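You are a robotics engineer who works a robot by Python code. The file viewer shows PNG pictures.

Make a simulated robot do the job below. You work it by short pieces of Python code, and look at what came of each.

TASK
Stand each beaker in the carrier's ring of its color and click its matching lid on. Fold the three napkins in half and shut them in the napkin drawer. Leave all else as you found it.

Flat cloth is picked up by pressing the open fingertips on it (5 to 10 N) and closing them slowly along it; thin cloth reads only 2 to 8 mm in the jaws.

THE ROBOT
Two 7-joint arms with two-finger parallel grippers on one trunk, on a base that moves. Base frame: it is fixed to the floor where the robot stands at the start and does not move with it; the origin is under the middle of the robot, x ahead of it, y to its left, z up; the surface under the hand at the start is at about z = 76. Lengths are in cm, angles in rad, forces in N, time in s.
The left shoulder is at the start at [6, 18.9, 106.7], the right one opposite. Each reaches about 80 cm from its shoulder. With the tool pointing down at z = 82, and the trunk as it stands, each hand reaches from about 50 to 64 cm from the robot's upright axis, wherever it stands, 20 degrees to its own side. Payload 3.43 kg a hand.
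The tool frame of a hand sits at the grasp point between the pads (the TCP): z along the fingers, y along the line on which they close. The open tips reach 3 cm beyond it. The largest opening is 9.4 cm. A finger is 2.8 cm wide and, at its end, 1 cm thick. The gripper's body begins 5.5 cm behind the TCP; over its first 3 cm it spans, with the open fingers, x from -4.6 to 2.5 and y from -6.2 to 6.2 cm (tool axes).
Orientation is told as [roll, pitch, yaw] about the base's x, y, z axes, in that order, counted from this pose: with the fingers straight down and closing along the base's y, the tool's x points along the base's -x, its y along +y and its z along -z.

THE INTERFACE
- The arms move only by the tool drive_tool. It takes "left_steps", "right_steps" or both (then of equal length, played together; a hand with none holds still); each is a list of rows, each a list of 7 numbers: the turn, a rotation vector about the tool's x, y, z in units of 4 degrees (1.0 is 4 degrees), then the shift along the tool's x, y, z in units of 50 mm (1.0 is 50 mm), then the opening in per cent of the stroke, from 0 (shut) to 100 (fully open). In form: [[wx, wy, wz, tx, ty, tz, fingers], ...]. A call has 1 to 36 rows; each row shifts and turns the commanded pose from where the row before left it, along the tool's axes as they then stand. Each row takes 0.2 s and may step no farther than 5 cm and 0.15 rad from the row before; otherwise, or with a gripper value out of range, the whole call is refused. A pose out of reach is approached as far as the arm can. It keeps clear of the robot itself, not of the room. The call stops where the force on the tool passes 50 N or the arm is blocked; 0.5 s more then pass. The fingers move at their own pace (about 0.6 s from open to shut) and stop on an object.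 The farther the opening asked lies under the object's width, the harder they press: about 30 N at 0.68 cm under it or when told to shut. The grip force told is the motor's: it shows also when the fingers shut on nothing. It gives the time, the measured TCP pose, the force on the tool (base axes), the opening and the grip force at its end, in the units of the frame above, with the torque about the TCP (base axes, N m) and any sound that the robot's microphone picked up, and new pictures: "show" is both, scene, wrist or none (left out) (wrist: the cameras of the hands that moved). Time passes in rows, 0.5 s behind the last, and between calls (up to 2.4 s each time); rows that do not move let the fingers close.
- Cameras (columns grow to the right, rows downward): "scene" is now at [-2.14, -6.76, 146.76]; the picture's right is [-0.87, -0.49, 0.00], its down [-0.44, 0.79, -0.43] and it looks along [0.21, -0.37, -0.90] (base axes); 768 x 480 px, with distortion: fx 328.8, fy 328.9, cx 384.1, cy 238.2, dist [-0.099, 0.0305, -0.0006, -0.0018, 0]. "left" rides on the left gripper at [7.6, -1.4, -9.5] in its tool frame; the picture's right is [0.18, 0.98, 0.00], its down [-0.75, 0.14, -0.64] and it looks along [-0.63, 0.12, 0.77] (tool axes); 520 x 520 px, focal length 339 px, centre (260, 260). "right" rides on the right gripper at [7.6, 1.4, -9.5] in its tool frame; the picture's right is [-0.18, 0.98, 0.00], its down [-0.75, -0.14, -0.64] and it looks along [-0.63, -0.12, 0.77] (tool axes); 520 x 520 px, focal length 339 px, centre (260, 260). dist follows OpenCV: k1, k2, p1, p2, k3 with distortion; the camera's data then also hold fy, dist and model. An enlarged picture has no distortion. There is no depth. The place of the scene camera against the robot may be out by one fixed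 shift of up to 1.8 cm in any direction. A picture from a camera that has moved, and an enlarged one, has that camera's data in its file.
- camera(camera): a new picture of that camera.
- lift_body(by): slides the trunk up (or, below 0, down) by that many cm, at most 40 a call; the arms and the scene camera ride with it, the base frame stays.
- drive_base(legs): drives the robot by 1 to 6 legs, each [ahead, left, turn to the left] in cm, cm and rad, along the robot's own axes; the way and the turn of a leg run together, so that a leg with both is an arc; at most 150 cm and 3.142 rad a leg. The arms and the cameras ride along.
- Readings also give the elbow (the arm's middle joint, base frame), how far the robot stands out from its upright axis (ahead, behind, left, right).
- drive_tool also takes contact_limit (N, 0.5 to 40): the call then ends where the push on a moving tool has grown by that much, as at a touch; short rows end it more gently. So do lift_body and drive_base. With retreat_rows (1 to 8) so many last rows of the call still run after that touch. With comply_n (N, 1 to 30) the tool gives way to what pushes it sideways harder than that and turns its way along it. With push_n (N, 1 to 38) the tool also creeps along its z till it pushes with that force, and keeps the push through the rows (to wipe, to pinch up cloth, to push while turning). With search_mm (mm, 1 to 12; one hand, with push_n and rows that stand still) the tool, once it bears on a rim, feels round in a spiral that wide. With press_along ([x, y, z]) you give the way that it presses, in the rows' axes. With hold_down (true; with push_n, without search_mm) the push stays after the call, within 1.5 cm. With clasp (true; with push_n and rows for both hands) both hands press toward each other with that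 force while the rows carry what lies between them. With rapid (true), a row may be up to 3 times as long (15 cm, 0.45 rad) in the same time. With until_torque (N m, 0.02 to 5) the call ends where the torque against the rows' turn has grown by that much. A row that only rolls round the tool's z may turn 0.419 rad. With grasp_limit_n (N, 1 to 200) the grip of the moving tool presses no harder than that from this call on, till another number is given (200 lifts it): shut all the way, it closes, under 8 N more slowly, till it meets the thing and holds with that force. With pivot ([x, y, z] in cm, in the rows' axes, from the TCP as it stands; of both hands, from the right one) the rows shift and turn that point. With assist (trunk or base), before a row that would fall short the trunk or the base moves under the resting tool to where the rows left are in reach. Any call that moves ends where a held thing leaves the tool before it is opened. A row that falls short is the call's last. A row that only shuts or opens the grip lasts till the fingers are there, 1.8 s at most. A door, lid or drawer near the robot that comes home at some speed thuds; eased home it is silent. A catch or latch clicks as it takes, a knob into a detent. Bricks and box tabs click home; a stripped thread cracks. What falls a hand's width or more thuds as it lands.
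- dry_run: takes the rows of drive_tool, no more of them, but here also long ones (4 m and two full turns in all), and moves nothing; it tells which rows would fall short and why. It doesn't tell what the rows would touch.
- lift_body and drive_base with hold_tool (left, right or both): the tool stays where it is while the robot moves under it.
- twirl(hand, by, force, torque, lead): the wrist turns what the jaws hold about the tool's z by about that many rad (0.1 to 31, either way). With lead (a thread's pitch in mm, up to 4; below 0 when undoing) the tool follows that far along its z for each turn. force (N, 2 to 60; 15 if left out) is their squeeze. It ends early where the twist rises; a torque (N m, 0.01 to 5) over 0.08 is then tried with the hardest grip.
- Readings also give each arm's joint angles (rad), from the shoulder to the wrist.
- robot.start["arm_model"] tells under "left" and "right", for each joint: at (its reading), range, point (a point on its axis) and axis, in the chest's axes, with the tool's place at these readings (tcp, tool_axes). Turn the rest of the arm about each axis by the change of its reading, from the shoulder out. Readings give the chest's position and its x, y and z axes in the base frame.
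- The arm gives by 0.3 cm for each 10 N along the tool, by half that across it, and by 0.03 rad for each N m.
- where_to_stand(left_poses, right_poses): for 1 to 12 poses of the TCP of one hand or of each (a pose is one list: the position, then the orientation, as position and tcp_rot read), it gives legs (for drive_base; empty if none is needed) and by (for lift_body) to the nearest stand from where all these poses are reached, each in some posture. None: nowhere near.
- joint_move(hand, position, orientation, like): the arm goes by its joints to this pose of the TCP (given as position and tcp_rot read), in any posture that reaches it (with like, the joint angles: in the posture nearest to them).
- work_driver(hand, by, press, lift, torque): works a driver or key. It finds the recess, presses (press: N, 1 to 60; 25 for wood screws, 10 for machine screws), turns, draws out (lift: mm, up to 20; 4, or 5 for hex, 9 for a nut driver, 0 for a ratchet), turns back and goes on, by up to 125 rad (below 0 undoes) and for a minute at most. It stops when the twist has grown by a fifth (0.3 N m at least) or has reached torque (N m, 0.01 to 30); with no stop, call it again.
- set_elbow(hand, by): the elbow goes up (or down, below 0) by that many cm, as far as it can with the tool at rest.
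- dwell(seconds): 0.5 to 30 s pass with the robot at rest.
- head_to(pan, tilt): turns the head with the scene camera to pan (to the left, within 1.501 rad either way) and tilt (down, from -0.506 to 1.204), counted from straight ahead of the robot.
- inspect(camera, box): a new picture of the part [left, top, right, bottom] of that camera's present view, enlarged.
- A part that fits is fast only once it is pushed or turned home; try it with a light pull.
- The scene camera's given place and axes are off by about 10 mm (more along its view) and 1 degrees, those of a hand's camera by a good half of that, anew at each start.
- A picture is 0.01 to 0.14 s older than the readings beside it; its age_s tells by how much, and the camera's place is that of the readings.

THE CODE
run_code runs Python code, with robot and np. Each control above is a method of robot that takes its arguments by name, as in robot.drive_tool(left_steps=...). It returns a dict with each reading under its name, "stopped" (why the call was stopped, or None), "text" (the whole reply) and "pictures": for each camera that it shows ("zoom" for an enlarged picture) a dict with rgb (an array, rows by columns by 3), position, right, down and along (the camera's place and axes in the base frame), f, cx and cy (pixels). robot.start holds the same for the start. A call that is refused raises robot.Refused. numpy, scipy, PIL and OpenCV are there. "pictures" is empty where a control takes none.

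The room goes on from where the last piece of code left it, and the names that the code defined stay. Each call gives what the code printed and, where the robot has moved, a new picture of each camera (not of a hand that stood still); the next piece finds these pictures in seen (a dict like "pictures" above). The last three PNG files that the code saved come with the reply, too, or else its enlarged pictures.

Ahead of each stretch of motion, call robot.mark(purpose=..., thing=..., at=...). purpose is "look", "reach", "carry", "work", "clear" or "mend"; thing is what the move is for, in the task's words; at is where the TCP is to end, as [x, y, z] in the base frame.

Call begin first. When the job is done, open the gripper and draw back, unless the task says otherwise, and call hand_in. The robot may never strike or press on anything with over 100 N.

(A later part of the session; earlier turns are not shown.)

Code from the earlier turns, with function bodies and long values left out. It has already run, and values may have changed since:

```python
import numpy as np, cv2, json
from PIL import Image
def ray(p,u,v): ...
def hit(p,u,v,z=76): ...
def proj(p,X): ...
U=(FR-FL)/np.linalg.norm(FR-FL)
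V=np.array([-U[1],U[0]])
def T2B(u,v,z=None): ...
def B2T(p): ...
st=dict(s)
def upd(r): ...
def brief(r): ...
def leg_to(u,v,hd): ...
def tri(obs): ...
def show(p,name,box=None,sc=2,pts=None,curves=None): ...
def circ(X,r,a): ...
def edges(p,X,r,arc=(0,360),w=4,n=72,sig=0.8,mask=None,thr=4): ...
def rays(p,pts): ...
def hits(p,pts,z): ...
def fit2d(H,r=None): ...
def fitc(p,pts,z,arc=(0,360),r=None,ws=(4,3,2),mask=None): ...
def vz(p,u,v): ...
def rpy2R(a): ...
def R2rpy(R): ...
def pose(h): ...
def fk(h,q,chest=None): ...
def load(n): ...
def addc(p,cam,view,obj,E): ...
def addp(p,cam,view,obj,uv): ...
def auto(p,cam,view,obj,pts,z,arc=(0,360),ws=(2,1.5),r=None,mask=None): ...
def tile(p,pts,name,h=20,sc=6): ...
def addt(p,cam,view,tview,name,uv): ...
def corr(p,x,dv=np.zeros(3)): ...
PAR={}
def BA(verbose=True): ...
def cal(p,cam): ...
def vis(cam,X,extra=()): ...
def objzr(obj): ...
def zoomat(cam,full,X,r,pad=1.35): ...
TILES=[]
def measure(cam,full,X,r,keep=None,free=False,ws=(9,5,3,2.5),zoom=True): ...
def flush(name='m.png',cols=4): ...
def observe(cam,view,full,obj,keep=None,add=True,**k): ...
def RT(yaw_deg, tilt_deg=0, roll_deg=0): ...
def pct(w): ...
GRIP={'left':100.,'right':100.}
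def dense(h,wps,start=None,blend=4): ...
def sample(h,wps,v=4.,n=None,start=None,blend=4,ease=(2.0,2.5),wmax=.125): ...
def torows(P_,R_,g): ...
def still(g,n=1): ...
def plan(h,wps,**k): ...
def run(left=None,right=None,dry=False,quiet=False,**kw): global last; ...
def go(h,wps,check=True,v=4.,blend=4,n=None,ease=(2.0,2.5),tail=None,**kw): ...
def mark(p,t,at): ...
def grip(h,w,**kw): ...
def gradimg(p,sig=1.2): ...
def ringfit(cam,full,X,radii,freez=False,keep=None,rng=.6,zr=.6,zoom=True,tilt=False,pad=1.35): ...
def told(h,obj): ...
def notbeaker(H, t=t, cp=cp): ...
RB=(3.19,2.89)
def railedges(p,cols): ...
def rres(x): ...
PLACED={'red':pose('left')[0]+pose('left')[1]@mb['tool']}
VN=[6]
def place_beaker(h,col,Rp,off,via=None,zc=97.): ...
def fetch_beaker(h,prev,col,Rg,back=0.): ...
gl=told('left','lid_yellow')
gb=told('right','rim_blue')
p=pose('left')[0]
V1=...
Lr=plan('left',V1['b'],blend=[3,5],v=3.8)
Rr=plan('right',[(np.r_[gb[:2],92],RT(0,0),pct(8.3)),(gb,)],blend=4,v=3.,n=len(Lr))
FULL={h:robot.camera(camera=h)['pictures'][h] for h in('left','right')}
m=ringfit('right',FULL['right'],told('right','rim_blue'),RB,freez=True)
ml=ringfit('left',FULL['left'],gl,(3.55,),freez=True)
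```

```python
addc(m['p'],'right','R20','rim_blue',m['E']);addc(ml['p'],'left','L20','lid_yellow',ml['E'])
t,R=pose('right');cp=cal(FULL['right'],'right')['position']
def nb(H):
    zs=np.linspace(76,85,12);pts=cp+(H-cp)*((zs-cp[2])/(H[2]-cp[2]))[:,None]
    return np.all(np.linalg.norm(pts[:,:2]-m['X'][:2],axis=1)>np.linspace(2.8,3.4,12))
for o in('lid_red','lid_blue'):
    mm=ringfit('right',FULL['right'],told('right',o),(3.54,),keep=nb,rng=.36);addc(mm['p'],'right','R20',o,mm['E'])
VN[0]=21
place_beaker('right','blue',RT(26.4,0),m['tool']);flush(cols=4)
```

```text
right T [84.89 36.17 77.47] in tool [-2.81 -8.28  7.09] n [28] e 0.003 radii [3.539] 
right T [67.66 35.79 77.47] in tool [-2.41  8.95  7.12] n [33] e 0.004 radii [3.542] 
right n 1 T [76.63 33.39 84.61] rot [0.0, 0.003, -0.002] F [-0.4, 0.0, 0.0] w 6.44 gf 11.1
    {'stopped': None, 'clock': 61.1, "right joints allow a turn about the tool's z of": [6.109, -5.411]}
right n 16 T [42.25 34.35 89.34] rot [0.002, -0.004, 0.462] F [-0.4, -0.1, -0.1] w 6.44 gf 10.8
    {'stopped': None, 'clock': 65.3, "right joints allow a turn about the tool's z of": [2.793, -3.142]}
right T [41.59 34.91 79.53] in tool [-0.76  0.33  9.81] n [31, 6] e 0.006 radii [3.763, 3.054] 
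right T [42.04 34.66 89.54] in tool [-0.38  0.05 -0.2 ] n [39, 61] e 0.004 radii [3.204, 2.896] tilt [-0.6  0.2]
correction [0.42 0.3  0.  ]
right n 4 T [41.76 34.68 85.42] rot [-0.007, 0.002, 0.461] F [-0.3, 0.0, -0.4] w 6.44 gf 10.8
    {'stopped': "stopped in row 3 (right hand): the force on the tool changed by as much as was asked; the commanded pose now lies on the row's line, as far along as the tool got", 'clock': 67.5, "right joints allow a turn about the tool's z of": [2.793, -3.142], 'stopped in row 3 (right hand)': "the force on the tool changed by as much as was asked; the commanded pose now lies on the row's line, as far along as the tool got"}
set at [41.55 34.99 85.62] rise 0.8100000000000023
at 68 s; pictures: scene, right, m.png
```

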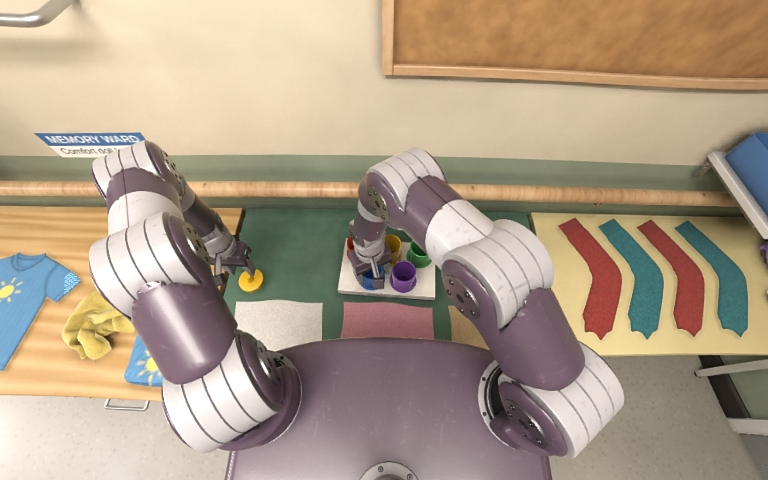

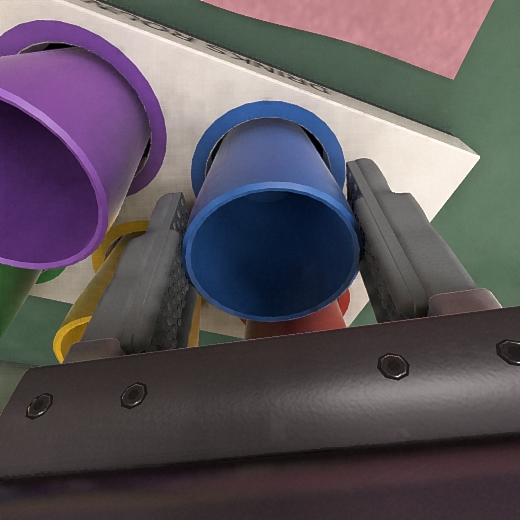

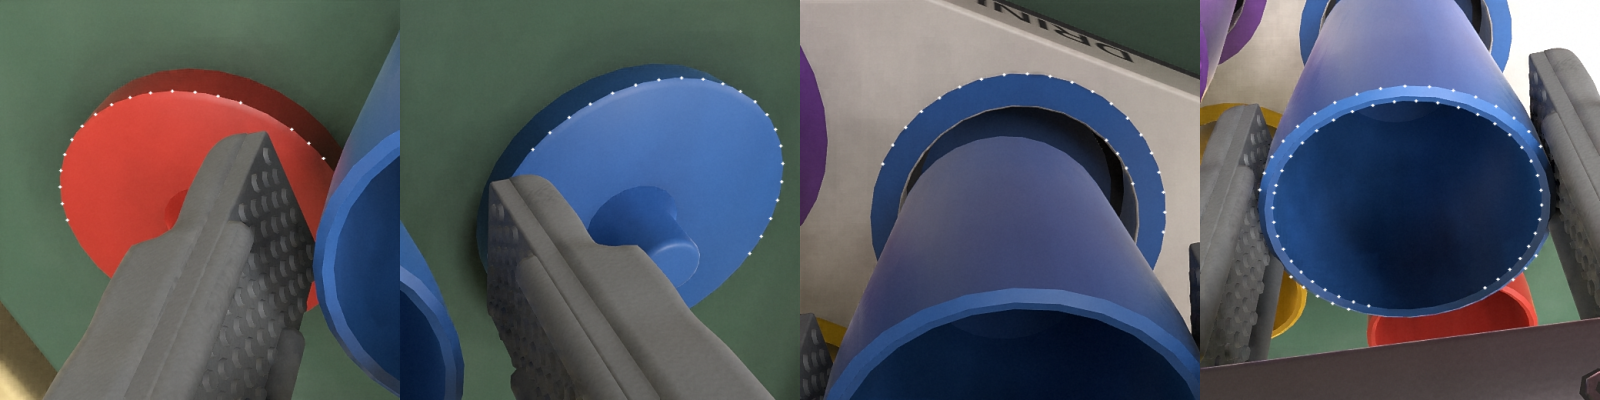

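```python
full=seen['right']
mp=ringfit('right',full,np.r_[T2B(50.4,34.6),85.6],RB,freez=True);TILES.clear();print(B2T(PLACED['purple']))
addc(mp['p'],'right','R23','set_purple',mp['E'])
mp=ringfit('right',full,PLACED['blue'],RB,freez=True);TILES.clear();addc(mp['p'],'right','R23','set_blue',mp['E'])
p=pose('right')[0]
mark('clear','blue beaker',p+[0,0,6]);grip('right',7.3,quiet=True)
gr=T2B(84.9,36.15,77.47);gl=ml['X'].copy()
Rr=plan('right',[(np.r_[p[:2],92],),(np.r_[gr[:2]-4*U,92],RT(0,0),pct(3.6)),(np.r_[gr[:2],85.8],)],blend=[3,5],v=3.8)
Lr=plan('left',[(np.r_[gl[:2],80.9],RT(0,0),pct(3.4))],v=2.,n=8)
Lr=still(GRIP['left'],len(Rr)-len(Lr))+Lr
mark('reach','yellow lid',np.r_[gl[:2],80.2])
assert run(Lr,Rr,dry=True)
run(Lr,Rr)
go('left',[(np.r_[gl[:2],79.7],RT(0,0))],v=.25,ease=(.5,.5),contact_limit=3,check=False)
FULL={h:robot.camera(camera=h)['pictures'][h] for h in('left','right')}
ml=ringfit('left',FULL['left'],gl,(3.54,),freez=True,rng=.3,zr=.4)
mr=ringfit('right',FULL['right'],gr,(3.54,),freez=True,rng=.3,zr=.4);flush()
```

```text
right T [50.39 34.5  85.56] in tool [ 4.   -7.65 -0.07] n [32, 35] e 0.004 radii [3.19, 2.888] 
[50.31 34.16 85.2 ]
right T [41.56 34.97 85.62] in tool [-0.36  0.05 -0.21] n [40, 62] e 0.006 radii [3.19, 2.889] 
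dry: every row is in reach {'left_steps': 16, 'right_steps': 16}
left n 16 T [ 6.44 33.4  80.95] rot [-0.002, -0.003, 0.001] F [0.2, -0.1, -0.1] w 3.3 gf 0.1
right n 16 T [84.98 36.01 85.62] rot [0.007, 0.0, 0.0] F [-0.5, -0.1, -0.1] w 3.64 gf 0.0
    {'stopped': None, 'clock': 72.1, "left joints allow a turn about the tool's z of": [2.443, -3.491], "right joints allow a turn about the tool's z of": [3.491, -2.443]}
left n 6 T [ 6.4  33.44 80.23] rot [-0.002, -0.003, 0.001] F [0.0, -0.1, 0.1] w 3.3 gf 0.0
    {'stopped': "stopped in row 6 (left hand): the force on the tool changed by as much as was asked; the commanded pose now lies on the row's line, as far along as the tool got", 'clock': 73.7, "left joints allow a turn about the tool's z of": [2.443, -3.491], 'stopped in row 6 (left hand)': "the force on the tool changed by as much as was asked; the commanded pose now lies on the row's line, as far along as the tool got"}
left T [ 6.37 33.4  77.15] in tool [0.05 0.04 3.08] n [40] e 0.004 radii [3.539] 
right T [84.97 36.1  77.54] in tool [-0.09 -0.06  8.08] n [54] e 0.004 radii [3.539]
at 74 s; pictures: scene, right, left, m.png
```

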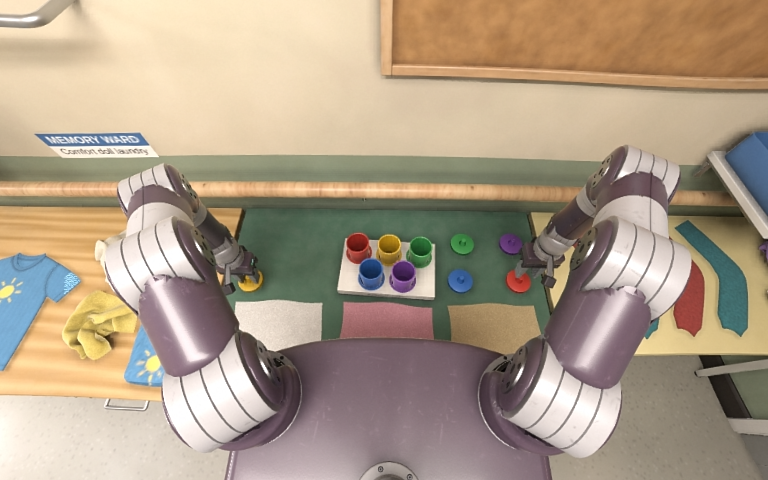

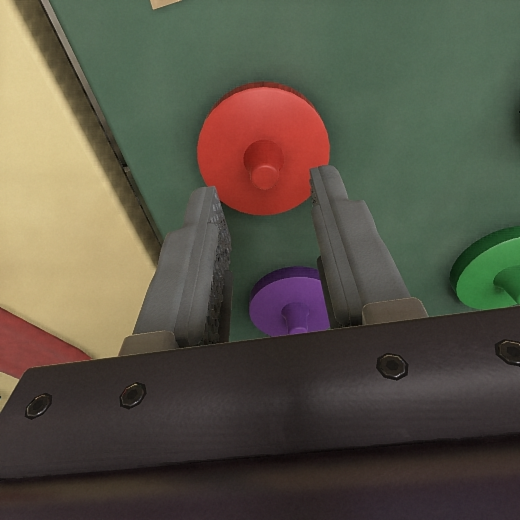

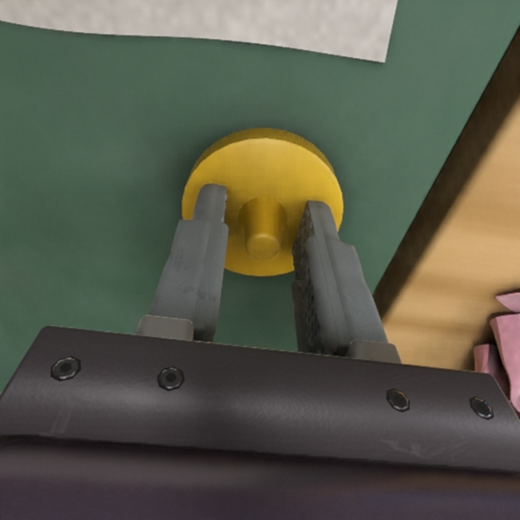

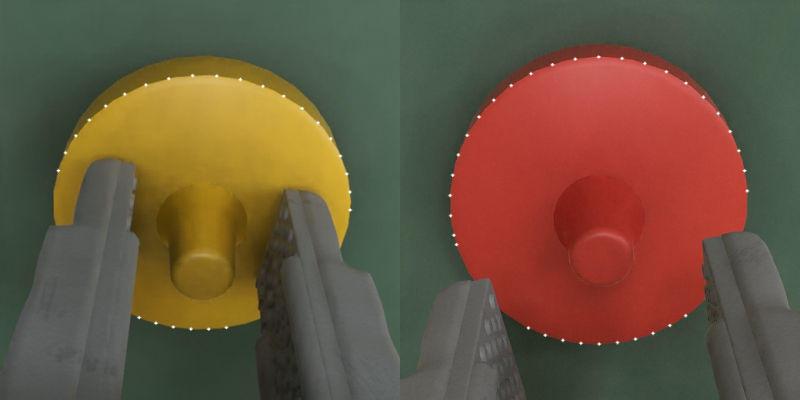

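```python
addc(ml['p'],'left','L24','lid_yellow',ml['E']);addc(mr['p'],'right','R24','lid_red',mr['E'])
for o,kp in(('lid_purple',None),('lid_green',None)):
    mm=ringfit('right',FULL['right'],told('right',o),(3.54,),rng=.4);addc(mm['p'],'right','R24',o,mm['E'])
full=seen['scene'];SET={}
for c in('red','yellow','green','blue','purple'):
    X=np.r_[PAR['ring_'+c],85.37];mm=ringfit('scene',full,X,RB,rng=.4);SET[c]=mm['X'];print(c,B2T(mm['X'])-B2T(X))
flush()
mark('reach','yellow lid',pose('left')[0])
grip('left',0,grasp_limit_n=22)
```

```text
right T [84.72 48.66 77.47] in tool [-12.65   0.18   8.15] n [23] e 0.005 radii [3.541] 
right T [69.24 48.08 77.47] in tool [-12.07  15.67   8.26] n [19] e 0.003 radii [3.54] 
scene T [37.98 42.55 85.37]  n [70, 72] e 0.008 radii [3.182, 2.887] 
red [ 0.   -0.02  0.  ]
scene T [46.79 42.32 85.37]  n [72, 72] e 0.007 radii [3.185, 2.884] 
yellow [0.06 0.13 0.  ]
scene T [55.54 41.84 85.37]  n [70, 72] e 0.010 radii [3.179, 2.892] 
green [0.03 0.   0.  ]
scene T [42.11 34.67 85.37]  n [59, 71] e 0.008 radii [3.183, 2.888] 
blue [0.08 0.05 0.  ]
scene T [50.77 34.24 85.37]  n [60, 72] e 0.008 radii [3.183, 2.888] 
purple [-0.02 -0.02  0.  ]
left n 1 T [ 6.4  33.43 80.54] rot [0.012, -0.004, 0.003] F [0.6, 0.8, 4.9] w 1.68 gf 21.3
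    {'stopped': 'stopped in row 1 (left hand): the force on the tool passed its limit at 50 N (the readings are from after the stop); the commanded pose is now the measured one', 'clock': 74.7, "left joints allow a turn about the tool's z of": [2.443, -3.491], 'stops so far': '1, the hardest at 50 N', 'stopped in row 1 (left hand)': 'the force on the tool passed its limit at 50 N (the readings are from after the stop); the commanded pose is now the measured one'}
at 75 s; hardest force stop 50 N; pictures: scene, left, m.png
```

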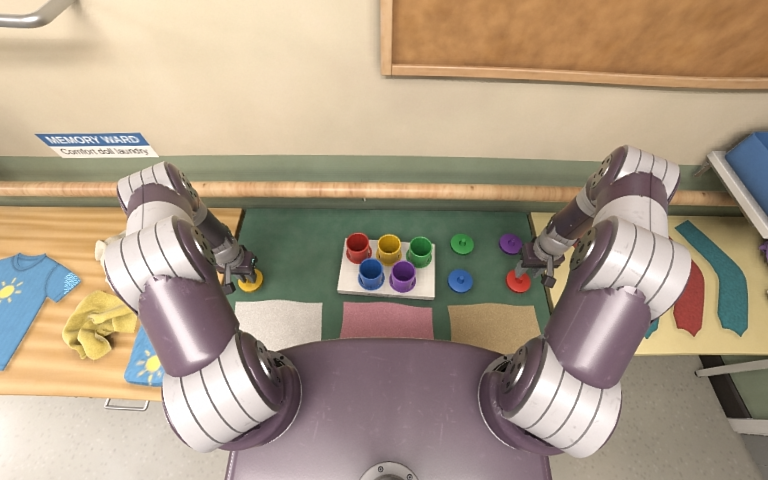

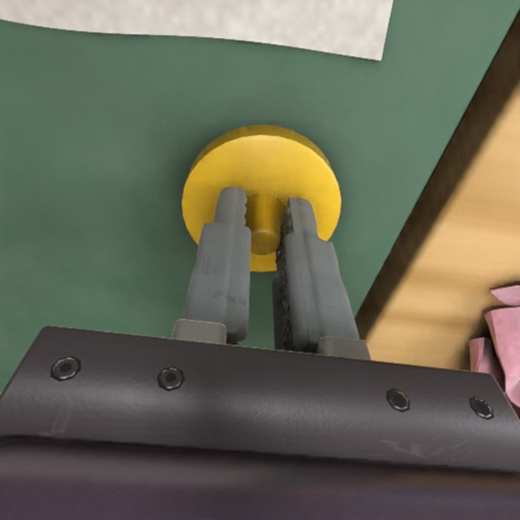

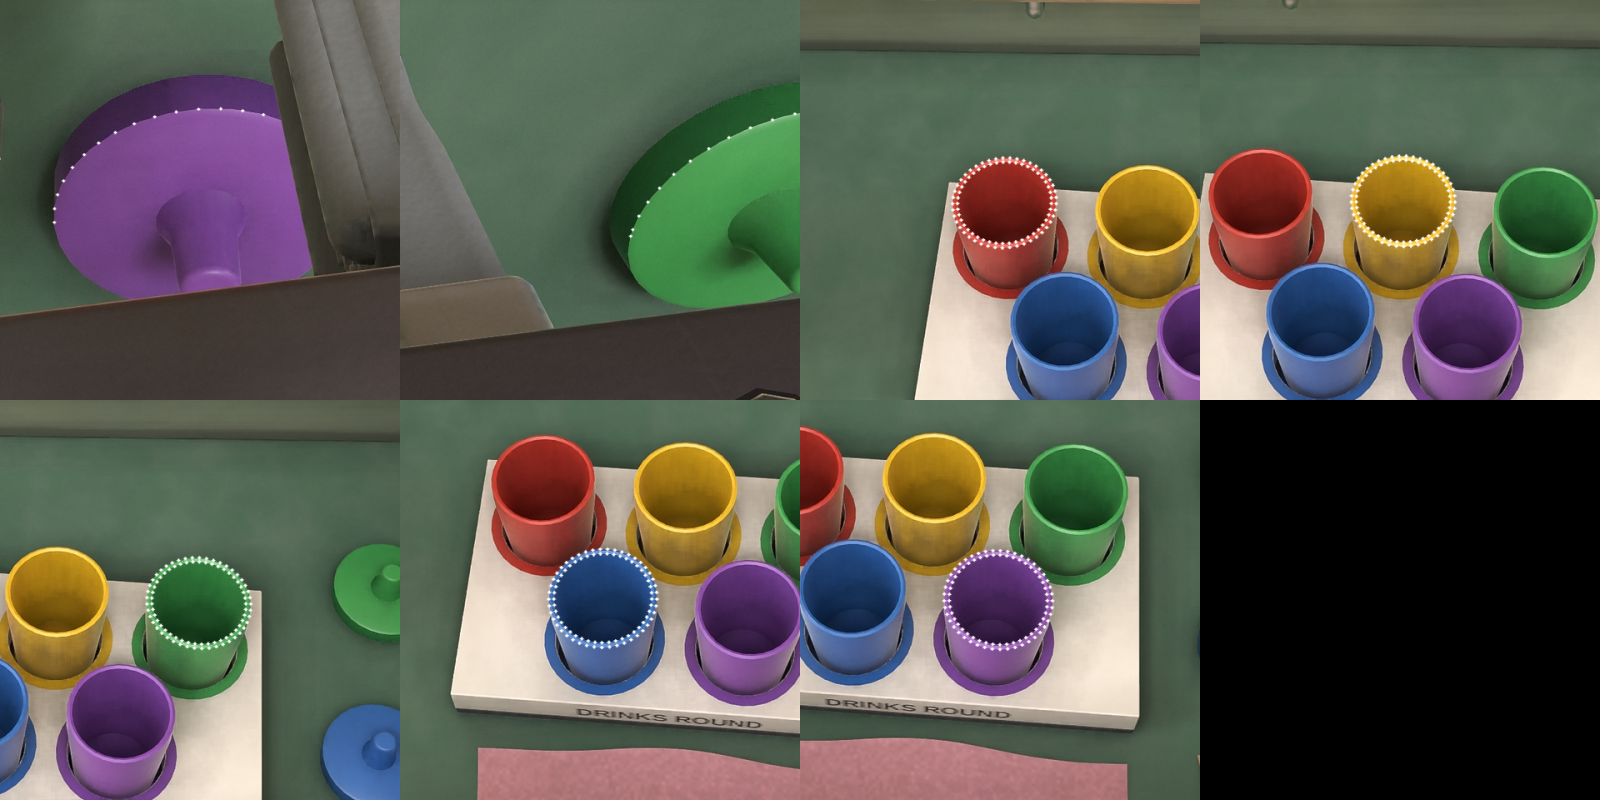

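```python
GRIP['left']=0.
p=pose('left')[0]
offL=PLACED['red']-SET['red'];offL2=PLACED['purple']-SET['purple'];offL3=PLACED['green']-SET['green'];print(offL,offL2,offL3)
tg=SET['yellow']+(offL+offL2+offL3)/3;print(B2T(tg))
mark('carry','yellow lid',np.r_[tg[:2],89])
go('left',[(np.r_[p[:2],86],RT(0,0)),(np.r_[(tg[:2]-20*U-3*V),93],),(np.r_[tg[:2],93],),(np.r_[tg[:2],92.2],)],blend=[4,6,1.5],v=3.8)
```

```text
[ 0.17  0.5  -0.17] [ 0.13  0.45 -0.17] [ 0.2   0.53 -0.18]
[46.28 42.26 85.19]
left n 14 T [46.18 42.2  92.18] rot [0.0, 0.004, -0.002] F [0.1, -0.2, -0.5] w 1.46 gf 17.9
    {'stopped': None, 'clock': 78.8, "left joints allow a turn about the tool's z of": [3.316, -2.618], 'stops so far': '1, the hardest at 50 N'}
at 79 s; pictures: scene, left
```

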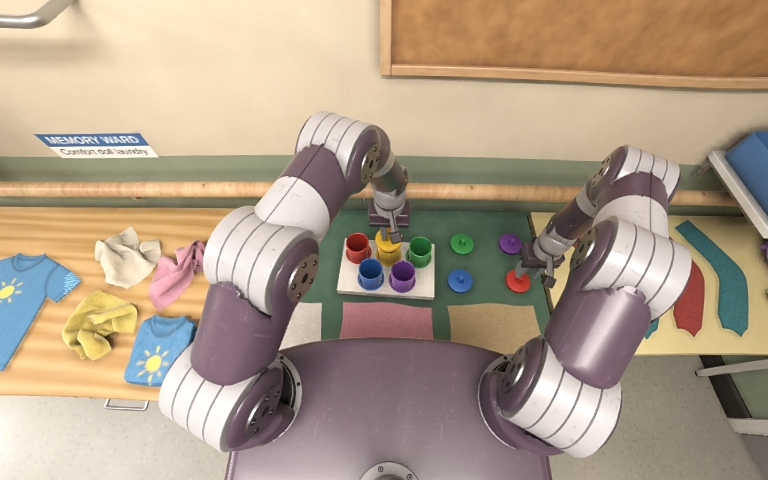

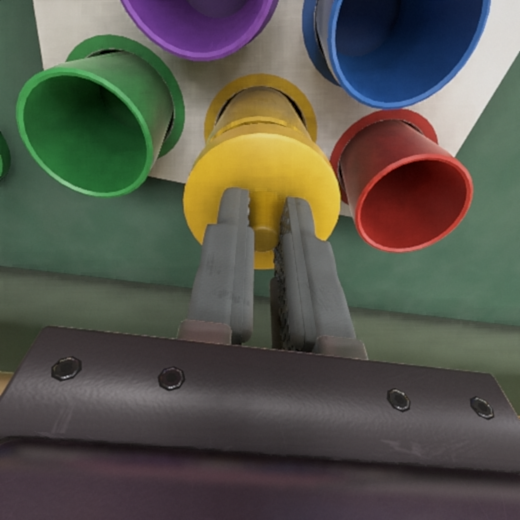

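```python
LIDON={}
def align_lid(h,col,guess_off):
    full=robot.camera(camera=h)['pictures'][h];t,R=pose(h);cp=cal(full,h)['position']
    ml=ringfit(h,full,t+R@np.array([0,0,3.5]),(3.54,),freez=True,rng=.36,zr=.6,tilt=True)
    L=ml['X']
    def clear(H,me=None):
        def hitc(c,z0,z1,r):
            zs=np.linspace(max(z0,H[2]+.05),z1,5);pts=cp+(H-cp)*((zs-cp[2])/(H[2]-cp[2]))[:,None]
            return z1>H[2]+.05 and np.any(np.linalg.norm(pts[:,:2]-c[:2],axis=1)<r)
        if hitc(L,L[2]-1.25,L[2],3.65):return False
        return not any(hitc(SET[c]+guess_off,84.5,88,1.1) or (c!=me and hitc(SET[c]+guess_off,84.5,86,3.6)) for c in LIDON)
    offs=[];ws=[]
    for c in SET:
        X=SET[c]+guess_off
        if np.linalg.norm((X-t)[:2])>10.5: continue
        try:
            if c in LIDON: X=X+[0,0,LIDON[c]];mm=ringfit(h,full,X,(3.54,),keep=lambda H:clear(H,c),rng=.3)
            else: mm=ringfit(h,full,X,RB,keep=lambda H:clear(H,c),rng=.3,freez=(c!=col),zr=.2)
        except Exception as e: print(c,'no fit',e);continue
        print('   ',c,'offset',mm['X']-X+guess_off)
        if c!=col and mm['n'][0]>=25: offs.append(mm['X']-X+guess_off);ws.append(mm['n'][0])
    off=np.average(offs,axis=0,weights=ws);d=SET[col]+off-L
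    print('off',off,'lid->rim',d)
    return d,off,ml
d,off,ml=align_lid('left','yellow',(offL+offL2+offL3)/3);flush(cols=3)
```

```text
left T [46.18 42.15 88.59] in tool [0.04 0.   3.59] n [38] e 0.004 radii [3.535] tilt [ 0.45 -0.  ]
left T [37.45 42.43 85.25] in tool [-0.24  8.73  6.93] n [72, 72] e 0.006 radii [3.195, 2.884] 
    red offset [ 0.13  0.53 -0.12]
yellow no fit need at least one array to concatenate
left T [55.05 41.75 85.19] in tool [ 0.41 -8.86  6.99] n [68, 72] e 0.004 radii [3.193, 2.888] 
    green offset [ 0.14  0.48 -0.18]
left T [41.6  34.55 85.23] in tool [7.64 4.57 6.99] n [41, 43] e 0.004 radii [3.193, 2.887] 
    blue offset [ 0.11  0.51 -0.14]
left T [50.29 34.12 85.2 ] in tool [ 8.04 -4.12  7.01] n [27, 27] e 0.005 radii [3.195, 2.885] 
    purple offset [ 0.11  0.49 -0.17]
off [ 0.12  0.5  -0.15] lid->rim [ 0.01 -0.12 -3.37]
at 79 s; pictures: m.png
```

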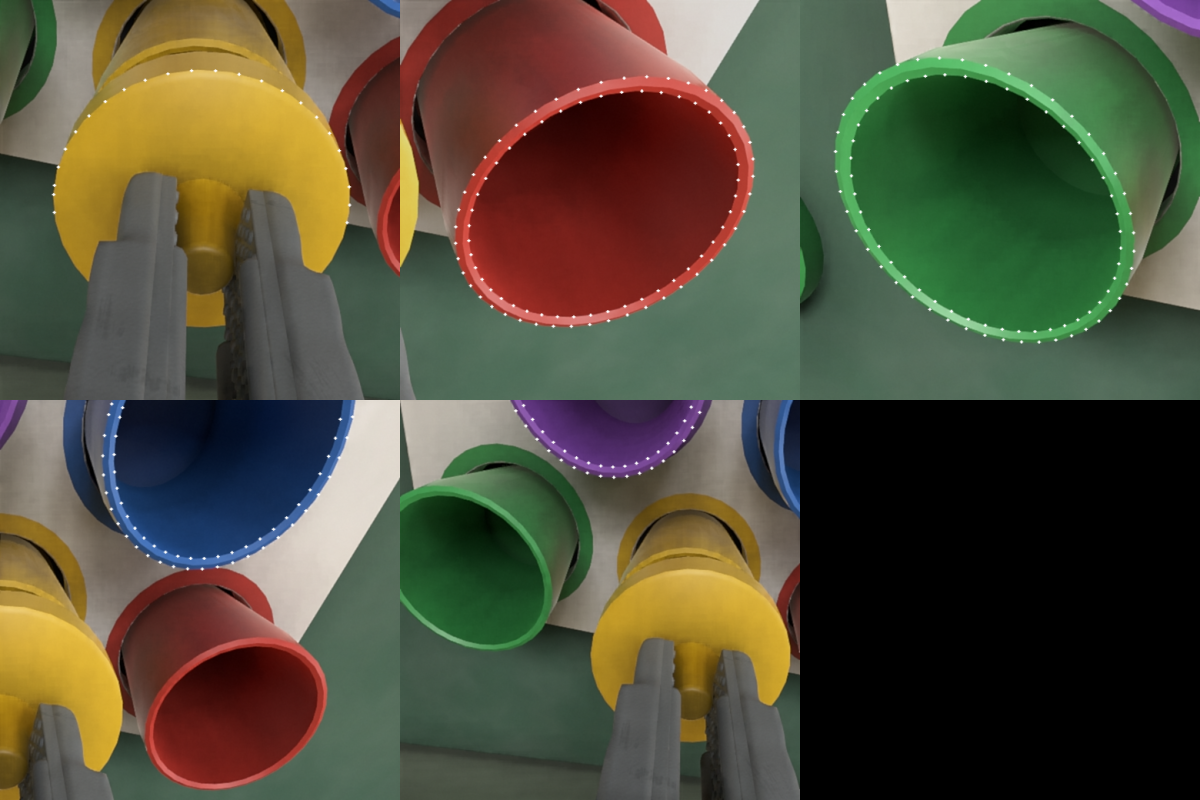

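```python
t,R=pose('left');xy=(t+d)[:2];zrim=t[2]+d[2]
print('TCP z when the lid top is at rim level',zrim)
go('left',[(np.r_[xy,zrim+1.6],RT(0,0))],v=1.,check=False)
mark('work','yellow lid',np.r_[xy,zrim])
r=go('left',[(np.r_[xy,zrim-.4],RT(0,0))],v=.25,ease=(.5,.5),contact_limit=5,check=False)
print(pose('left')[0][2]-zrim)
full=robot.camera(camera='left')['pictures']['left'];t,R=pose('left')
mm=ringfit('left',full,t+R@np.array([0,0,3.5]),(3.54,),freez=True,rng=.36,zr=.6,tilt=True);flush()
print(mm['X']-SET['yellow']-off)
```

```text
TCP z when the lid top is at rim level 88.80875429029777
left n 4 T [46.23 42.25 90.29] rot [-0.007, -0.002, -0.002] F [0.5, 0.0, -0.2] w 1.46 gf 17.4
    {'stopped': None, 'clock': 79.8, "left joints allow a turn about the tool's z of": [3.316, -2.618], 'stops so far': '1, the hardest at 50 N'}
left n 8 T [46.31 42.27 89.37] rot [0.004, -0.002, -0.002] F [0.1, -0.4, 0.2] w 1.46 gf 17.9
    {'stopped': "stopped in row 7 (left hand): the force on the tool changed by as much as was asked; the commanded pose now lies on the row's line, as far along as the tool got", 'clock': 81.7, "left joints allow a turn about the tool's z of": [3.316, -2.618], 'stops so far': '1, the hardest at 50 N', 'stopped in row 7 (left hand)': "the force on the tool changed by as much as was asked; the commanded pose now lies on the row's line, as far along as the tool got"}
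0.5612457097022343
left T [46.31 42.21 85.77] in tool [ 0.07 -0.01  3.6 ] n [38] e 0.003 radii [3.539] tilt [ 0.01 -0.04]
[-0.02 -0.02  0.54]
at 82 s; pictures: scene, left, m.png
```

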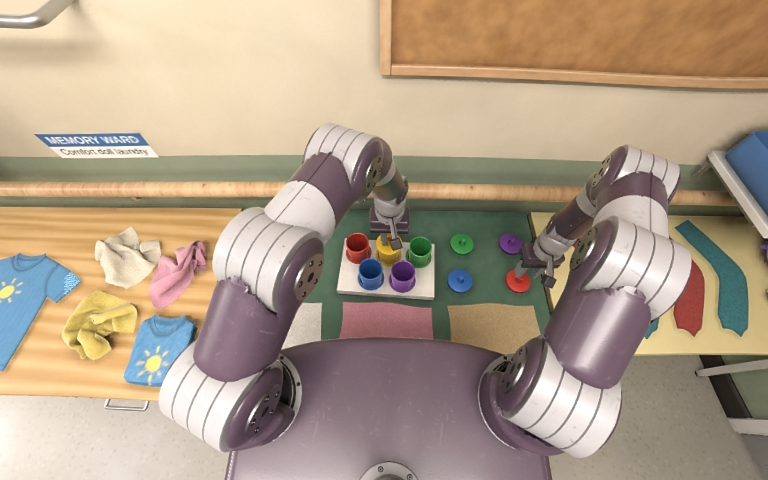

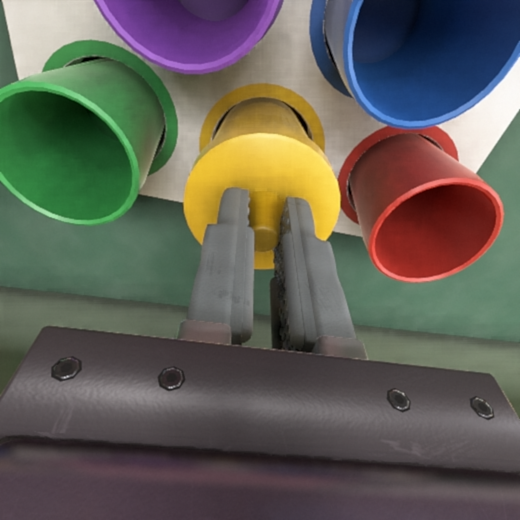

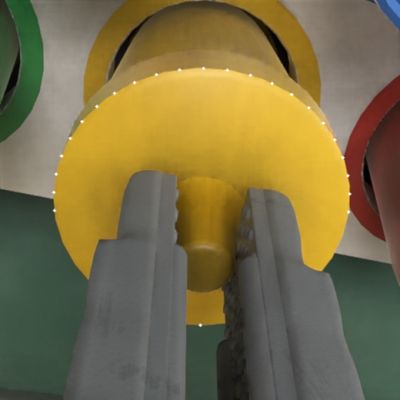

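```python
rows=[[0,0,0,0,0,.17/5,0.] for _ in range(12)]
r=run(left=rows,contact_limit=34)
print(r['text'])
full=robot.camera(camera='left')['pictures']['left'];t,R=pose('left')
mm=ringfit('left',full,t+R@np.array([0,0,3.4]),(3.54,),freez=True,rng=.36,zr=.6,tilt=True);flush()
print(mm['X']-SET['yellow']-off)
```

```text
left n 12 T [46.38 42.5  89.23] rot [0.004, 0.0, -0.002] F [-0.1, 0.3, 3.6] w 1.46 gf 17.7
    {'stopped': "stopped in row 11 (left hand): the force on the tool changed by as much as was asked; the commanded pose now lies on the row's line, as far along as the tool got", 'clock': 84.3, "left joints allow a turn about the tool's z of": [3.316, -2.618], 'heard': 'snap', 'stops so far': '1, the hardest at 50 N', 'stopped in row 11 (left hand)': "the force on the tool changed by as much as was asked; the commanded pose now lies on the row's line, as far along as the tool got"}
clock: 84.3
left_position: [44.73, -43.68, 89.23]
left_tcp_rot: [0.004, 0.0, -0.452]
left_ft_force: [-0.1, 0.3, 3.6]
left_wrist_torque: [0.03, -0.01, 0.01]
left_grip_width: 1.46
left_finger_force: 17.7
left_joint angles: [-0.419, 1.047, 0.361, 1.25, -0.007, 0.482, 0.408]
left_elbow: [34.31, -31.71, 132.19]
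right_position: [22.06, -75.72, 85.58]
right_tcp_rot: [0.009, 0.0, -0.45]
right_ft_force: [-0.4, -0.1, -0.1]
right_wrist_torque: [0.02, -0.06, 0.01]
right_grip_width: 3.64
right_finger_force: 0.0
right_joint angles: [0.513, 1.007, 0.476, 1.398, 0.03, 0.26, -0.527]
right_elbow: [15.89, -67.31, 131.48]
left joints allow a turn about the tool's z of: [3.316, -2.618]
trunk travel left (down, up): [-82.4, 16.6]
robot x, y, heading: [1.05, -23.57, -0.437]
stands out: [53.0, 26.0, 27.0, 43.0]
chest position: [1.35, -23.94, 125.08]
chest axes: [[0.9066, -0.4221, -0.0019], [0.4221, 0.9066, 0.0014], [0.0011, -0.0021, 1.0]]
head pan, tilt: [0.0, 1.049]
heard: snap
stops so far: 1, the hardest at 50 N
stopped in row 11 (left hand): the force on the tool changed by as much as was asked; the commanded pose now lies on the row's line, as far along as the tool got
left T [46.36 42.4  85.64] in tool [0.1  0.01 3.59] n [38] e 0.003 radii [3.54] tilt [-0.05 -0.05]
[ 0.14 -0.15  0.41]
at 84 s; pictures: scene, m.png
```

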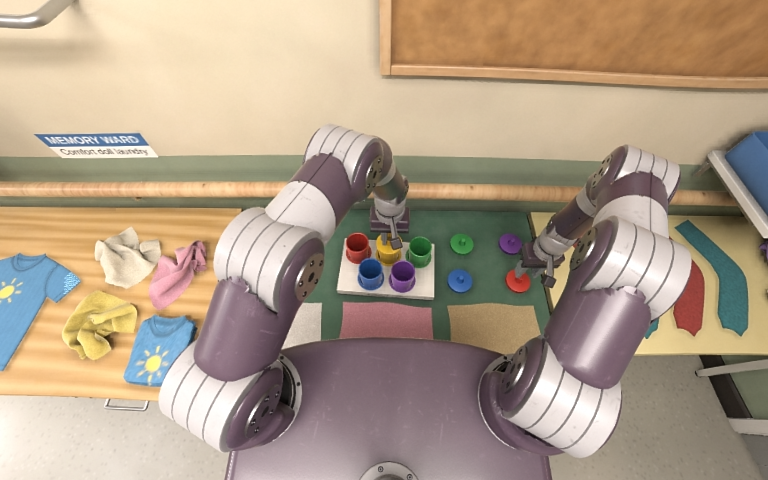

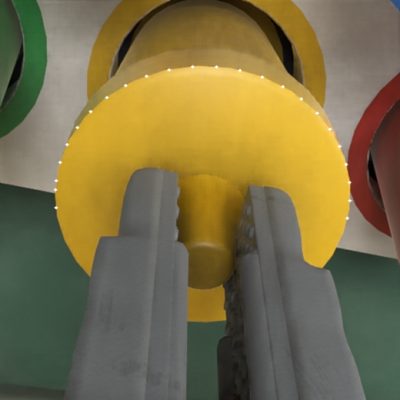

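```python
def pullcheck(h,col,dxy=np.zeros(2)):
    box=[170,60,350,240]
    a=robot.inspect(camera=h,box=box)['pictures']['zoom']['rgb'];t,R=pose(h)
    mark('work',col+' lid',t+[0,0,1])
    go(h,[(t+np.r_[dxy,1.1],)],v=.6,ease=(.5,.5),check=False)
    b=robot.inspect(camera=h,box=box)['pictures']['zoom']['rgb']
    Image.fromarray(np.hstack([a,b])).save('pull.png')
    return t
t0_=pullcheck('left','yellow',dxy=-(mm['X']-SET['yellow']-off)[:2])
z=robot.inspect(camera='scene',box=[330,205,450,295])
```

```text
left n 3 T [46.25 42.08 90.14] rot [0.004, -0.002, -0.002] F [0.2, -0.1, -0.5] w 1.46 gf 17.1
    {'stopped': None, 'clock': 85.2, "left joints allow a turn about the tool's z of": [3.316, -2.618], 'stops so far': '1, the hardest at 50 N'}
at 85 s; pictures: scene, left, pull.png
```

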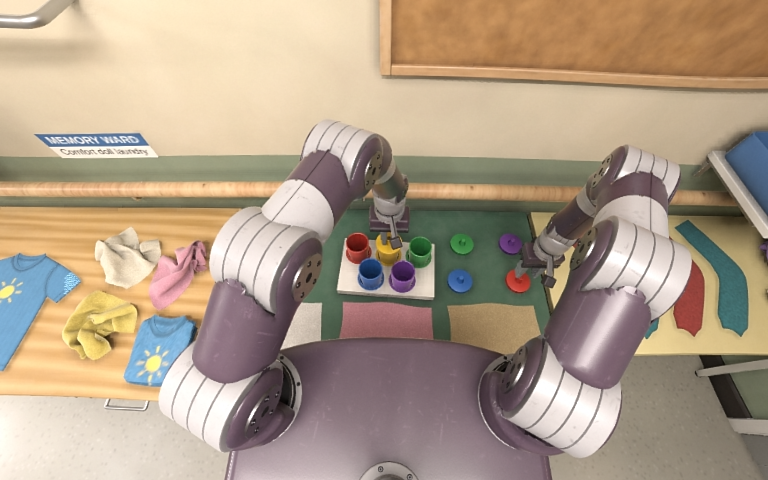

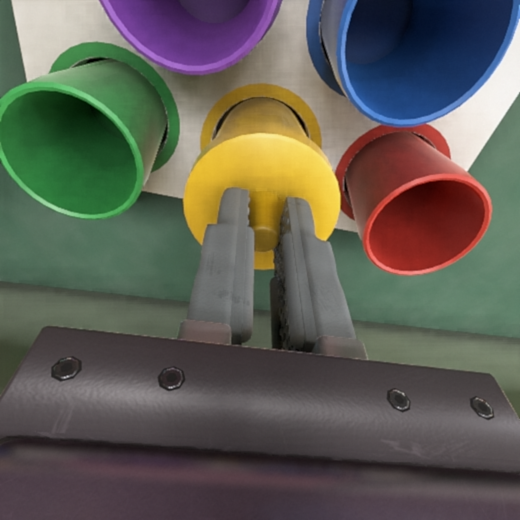

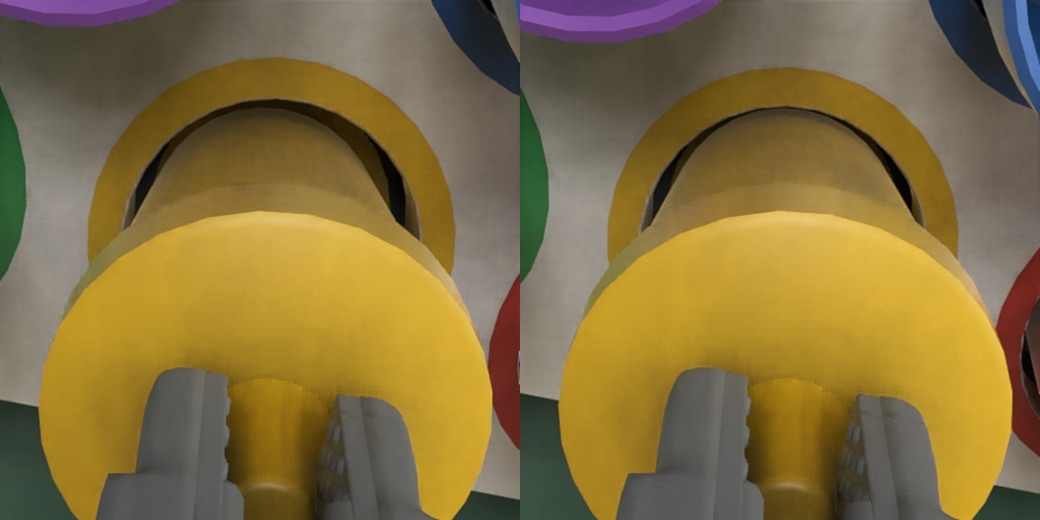

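```python
mark('work','yellow lid',T2B(46.25,42.2,89.2))
go('left',[(T2B(46.25,42.2,89.0),RT(0,0))],v=.3,ease=(.5,.5),contact_limit=3,check=False)
p=pose('left')[0]
mark('clear','yellow lid',T2B(14,27,93));grip('left',3.4,quiet=True)
Lr=plan('left',[(np.r_[p[:2],94],),(T2B(14,27,93),RT(0,0),pct(6))],blend=3,v=3.8)
gr=mr['X']+[0,0,3.7]
Rr=plan('right',[(gr,RT(0,0),pct(3.4))],v=1.5,n=6);Rr=still(GRIP['right'],len(Lr)-len(Rr))+Rr
assert run(Lr,Rr,dry=True)
mark('reach','red lid',gr)
run(Lr,Rr)
grip('right',0,grasp_limit_n=22)
full=robot.camera(camera='scene')['pictures']['scene']
for c in('red','green','blue','purple'):
    mm=ringfit('scene',full,SET[c],RB,rng=.3);print(c,mm['X']-SET[c]);SET[c]=mm['X']
mm=ringfit('scene',full,SET['yellow']+[0,0,.4],(3.54,),rng=.3);print(mm['X']-SET['yellow']);SET['yellow'][:2]=mm['X'][:2];LIDON['yellow']=.4
flush(cols=5)
```

```text
left n 5 T [46.24 42.2  89.25] rot [0.004, 0.0, -0.002] F [0.0, 0.0, -0.2] w 1.46 gf 17.2
    {'stopped': "stopped in row 5 (left hand): the force on the tool changed by as much as was asked; the commanded pose now lies on the row's line, as far along as the tool got", 'clock': 87.0, "left joints allow a turn about the tool's z of": [3.316, -2.618], 'stops so far': '1, the hardest at 50 N', 'stopped in row 5 (left hand)': "the force on the tool changed by as much as was asked; the commanded pose now lies on the row's line, as far along as the tool got"}
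dry: every row is in reach {'left_steps': 12, 'right_steps': 12}
left n 12 T [13.99 26.85 92.8 ] rot [-0.003, -0.003, 0.003] F [0.4, 0.1, -0.4] w 5.97 gf 0.1
right n 12 T [84.83 36.1  81.28] rot [0.002, 0.002, 0.0] F [-0.4, 0.1, -0.1] w 3.33 gf 0.0
    {'stopped': None, 'clock': 91.0, "left joints allow a turn about the tool's z of": [2.443, -6.283], "right joints allow a turn about the tool's z of": [3.491, -2.443], 'stops so far': '1, the hardest at 50 N'}
right n 1 T [84.82 36.05 81.3 ] rot [0.004, -0.004, 0.0] F [-0.3, -0.1, 0.0] w 1.43 gf 18.1
    {'stopped': None, 'clock': 92.5, "right joints allow a turn about the tool's z of": [3.491, -2.443], 'stops so far': '1, the hardest at 50 N'}
scene T [37.98 42.55 85.37]  n [70, 72] e 0.010 radii [3.182, 2.887] 
red [0. 0. 0.]
scene T [55.54 41.84 85.37]  n [70, 72] e 0.009 radii [3.181, 2.891] 
green [ 0. -0.  0.]
scene T [42.11 34.67 85.37]  n [68, 72] e 0.007 radii [3.185, 2.884] 
blue [-0. -0.  0.]
scene T [50.78 34.24 85.37]  n [60, 72] e 0.008 radii [3.183, 2.888] 
purple [ 0. -0.  0.]
scene T [46.72 42.28 85.77]  n [72] e 0.007 radii [3.547] 
[-0.    0.09  0.4 ]
at 93 s; pictures: scene, right, left, m.png
```

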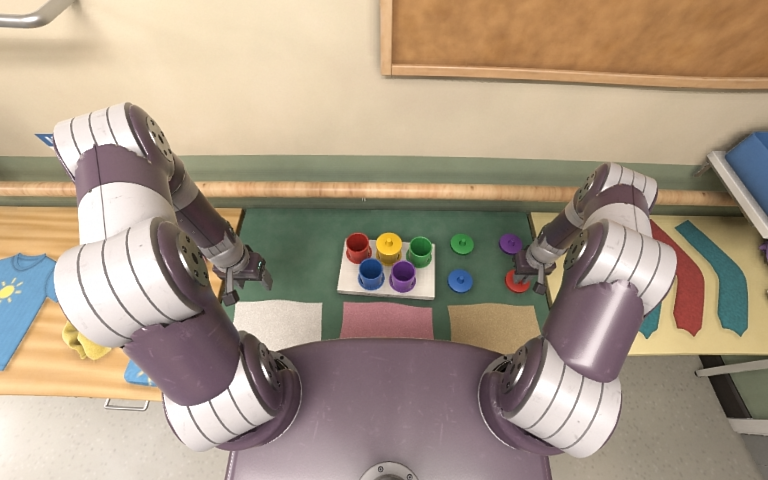

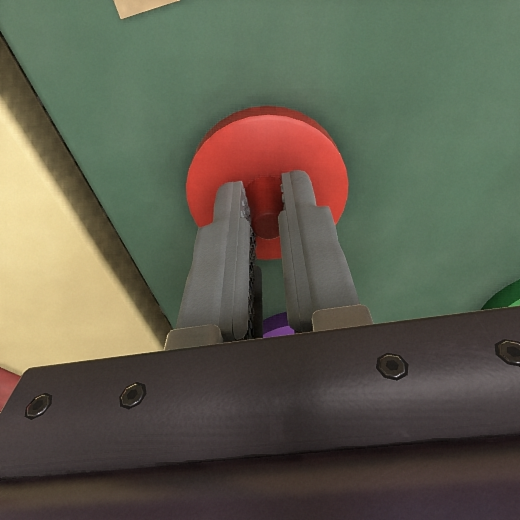

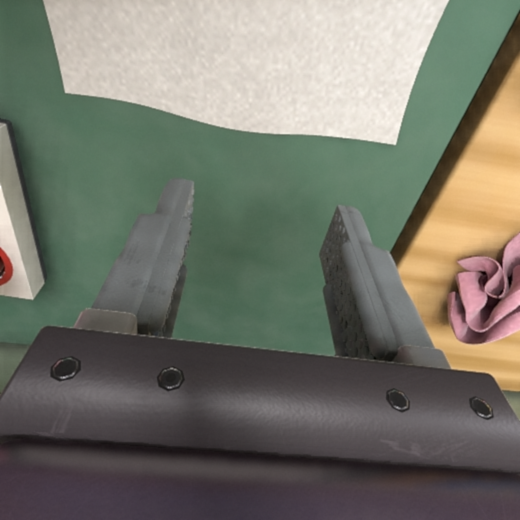

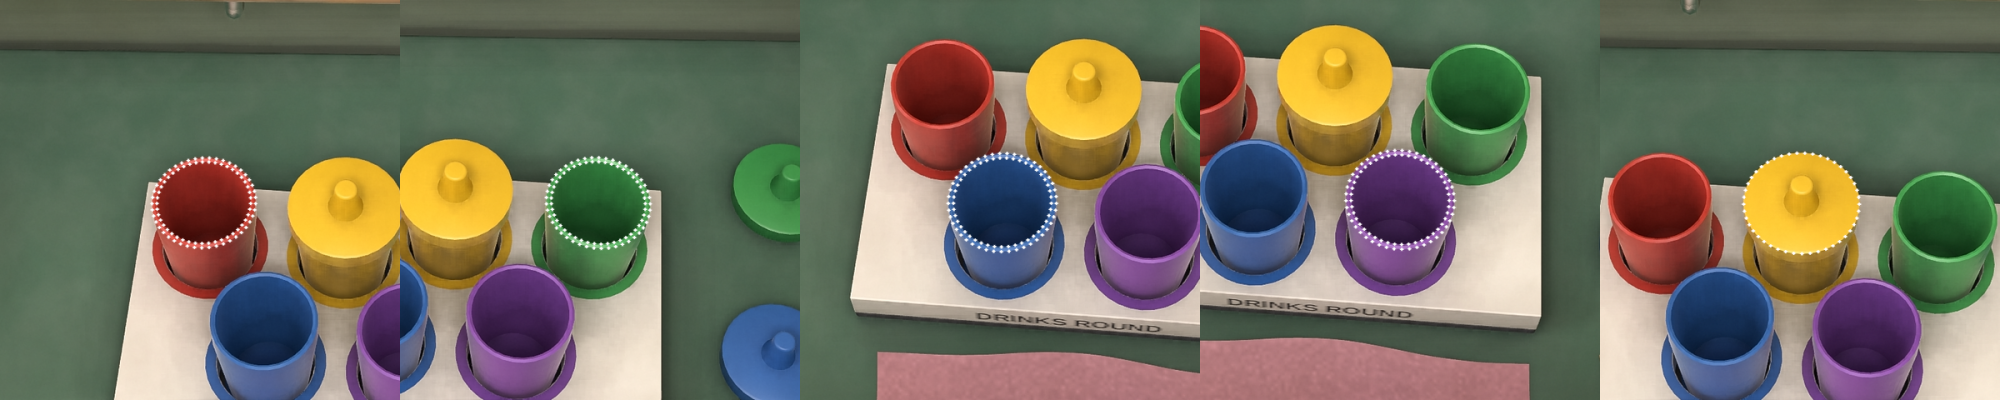

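```python
offR=PLACED['blue']-SET['blue']
def carry_lid(h,col,off,Rp,zc=95.,first=None):
    p=pose(h)[0];tg=SET[col]+off
    mark('carry',col+' lid',np.r_[tg[:2],tg[2]+4.2])
    dirv=(tg-p)[:2];L=np.linalg.norm(dirv);dirv/=L
    # fully up before the lid comes near the nearest beaker
    near=min(np.dot(SET[c][:2]-p[:2],dirv) for c in SET)-9
    w=[(np.r_[p[:2],p[2]+4] if first is None else first,),(np.r_[p[:2]+dirv*max(near-2,0),zc],),(np.r_[tg[:2],zc],Rp),(np.r_[tg[:2],92.4],)]
    return go(h,w,blend=[3,3,2],v=3.8)
carry_lid('right','red',offR,RT(20,0))
d,off,ml=align_lid('right','red',offR);flush(cols=4)
```

```text
right n 17 T [37.3  42.98 92.12] rot [-0.003, 0.005, 0.345] F [-0.3, 0.1, -0.1] w 1.43 gf 18.1
    {'stopped': None, 'clock': 96.9, "right joints allow a turn about the tool's z of": [2.618, -3.142], 'stops so far': '1, the hardest at 50 N'}
right T [37.32 42.97 88.31] in tool [ 0.01 -0.01  3.81] n [37] e 0.004 radii [3.535] tilt [0.51 0.53]
red no fit need at least one array to concatenate
right T [46.36 42.54 86.02] in tool [ 3.46 -8.35  6.14] n [58] e 0.007 radii [3.547] 
    yellow offset [0.39 0.21 0.25]
right T [41.76 34.89 85.69] in tool [ 9.09 -1.44  6.48] n [22, 20] e 0.003 radii [3.191, 2.889] 
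    blue offset [0.35 0.23 0.32]
off [0.39 0.21 0.25] lid->rim [-0.27 -0.2  -2.69]
at 97 s; pictures: scene, right, m.png
```

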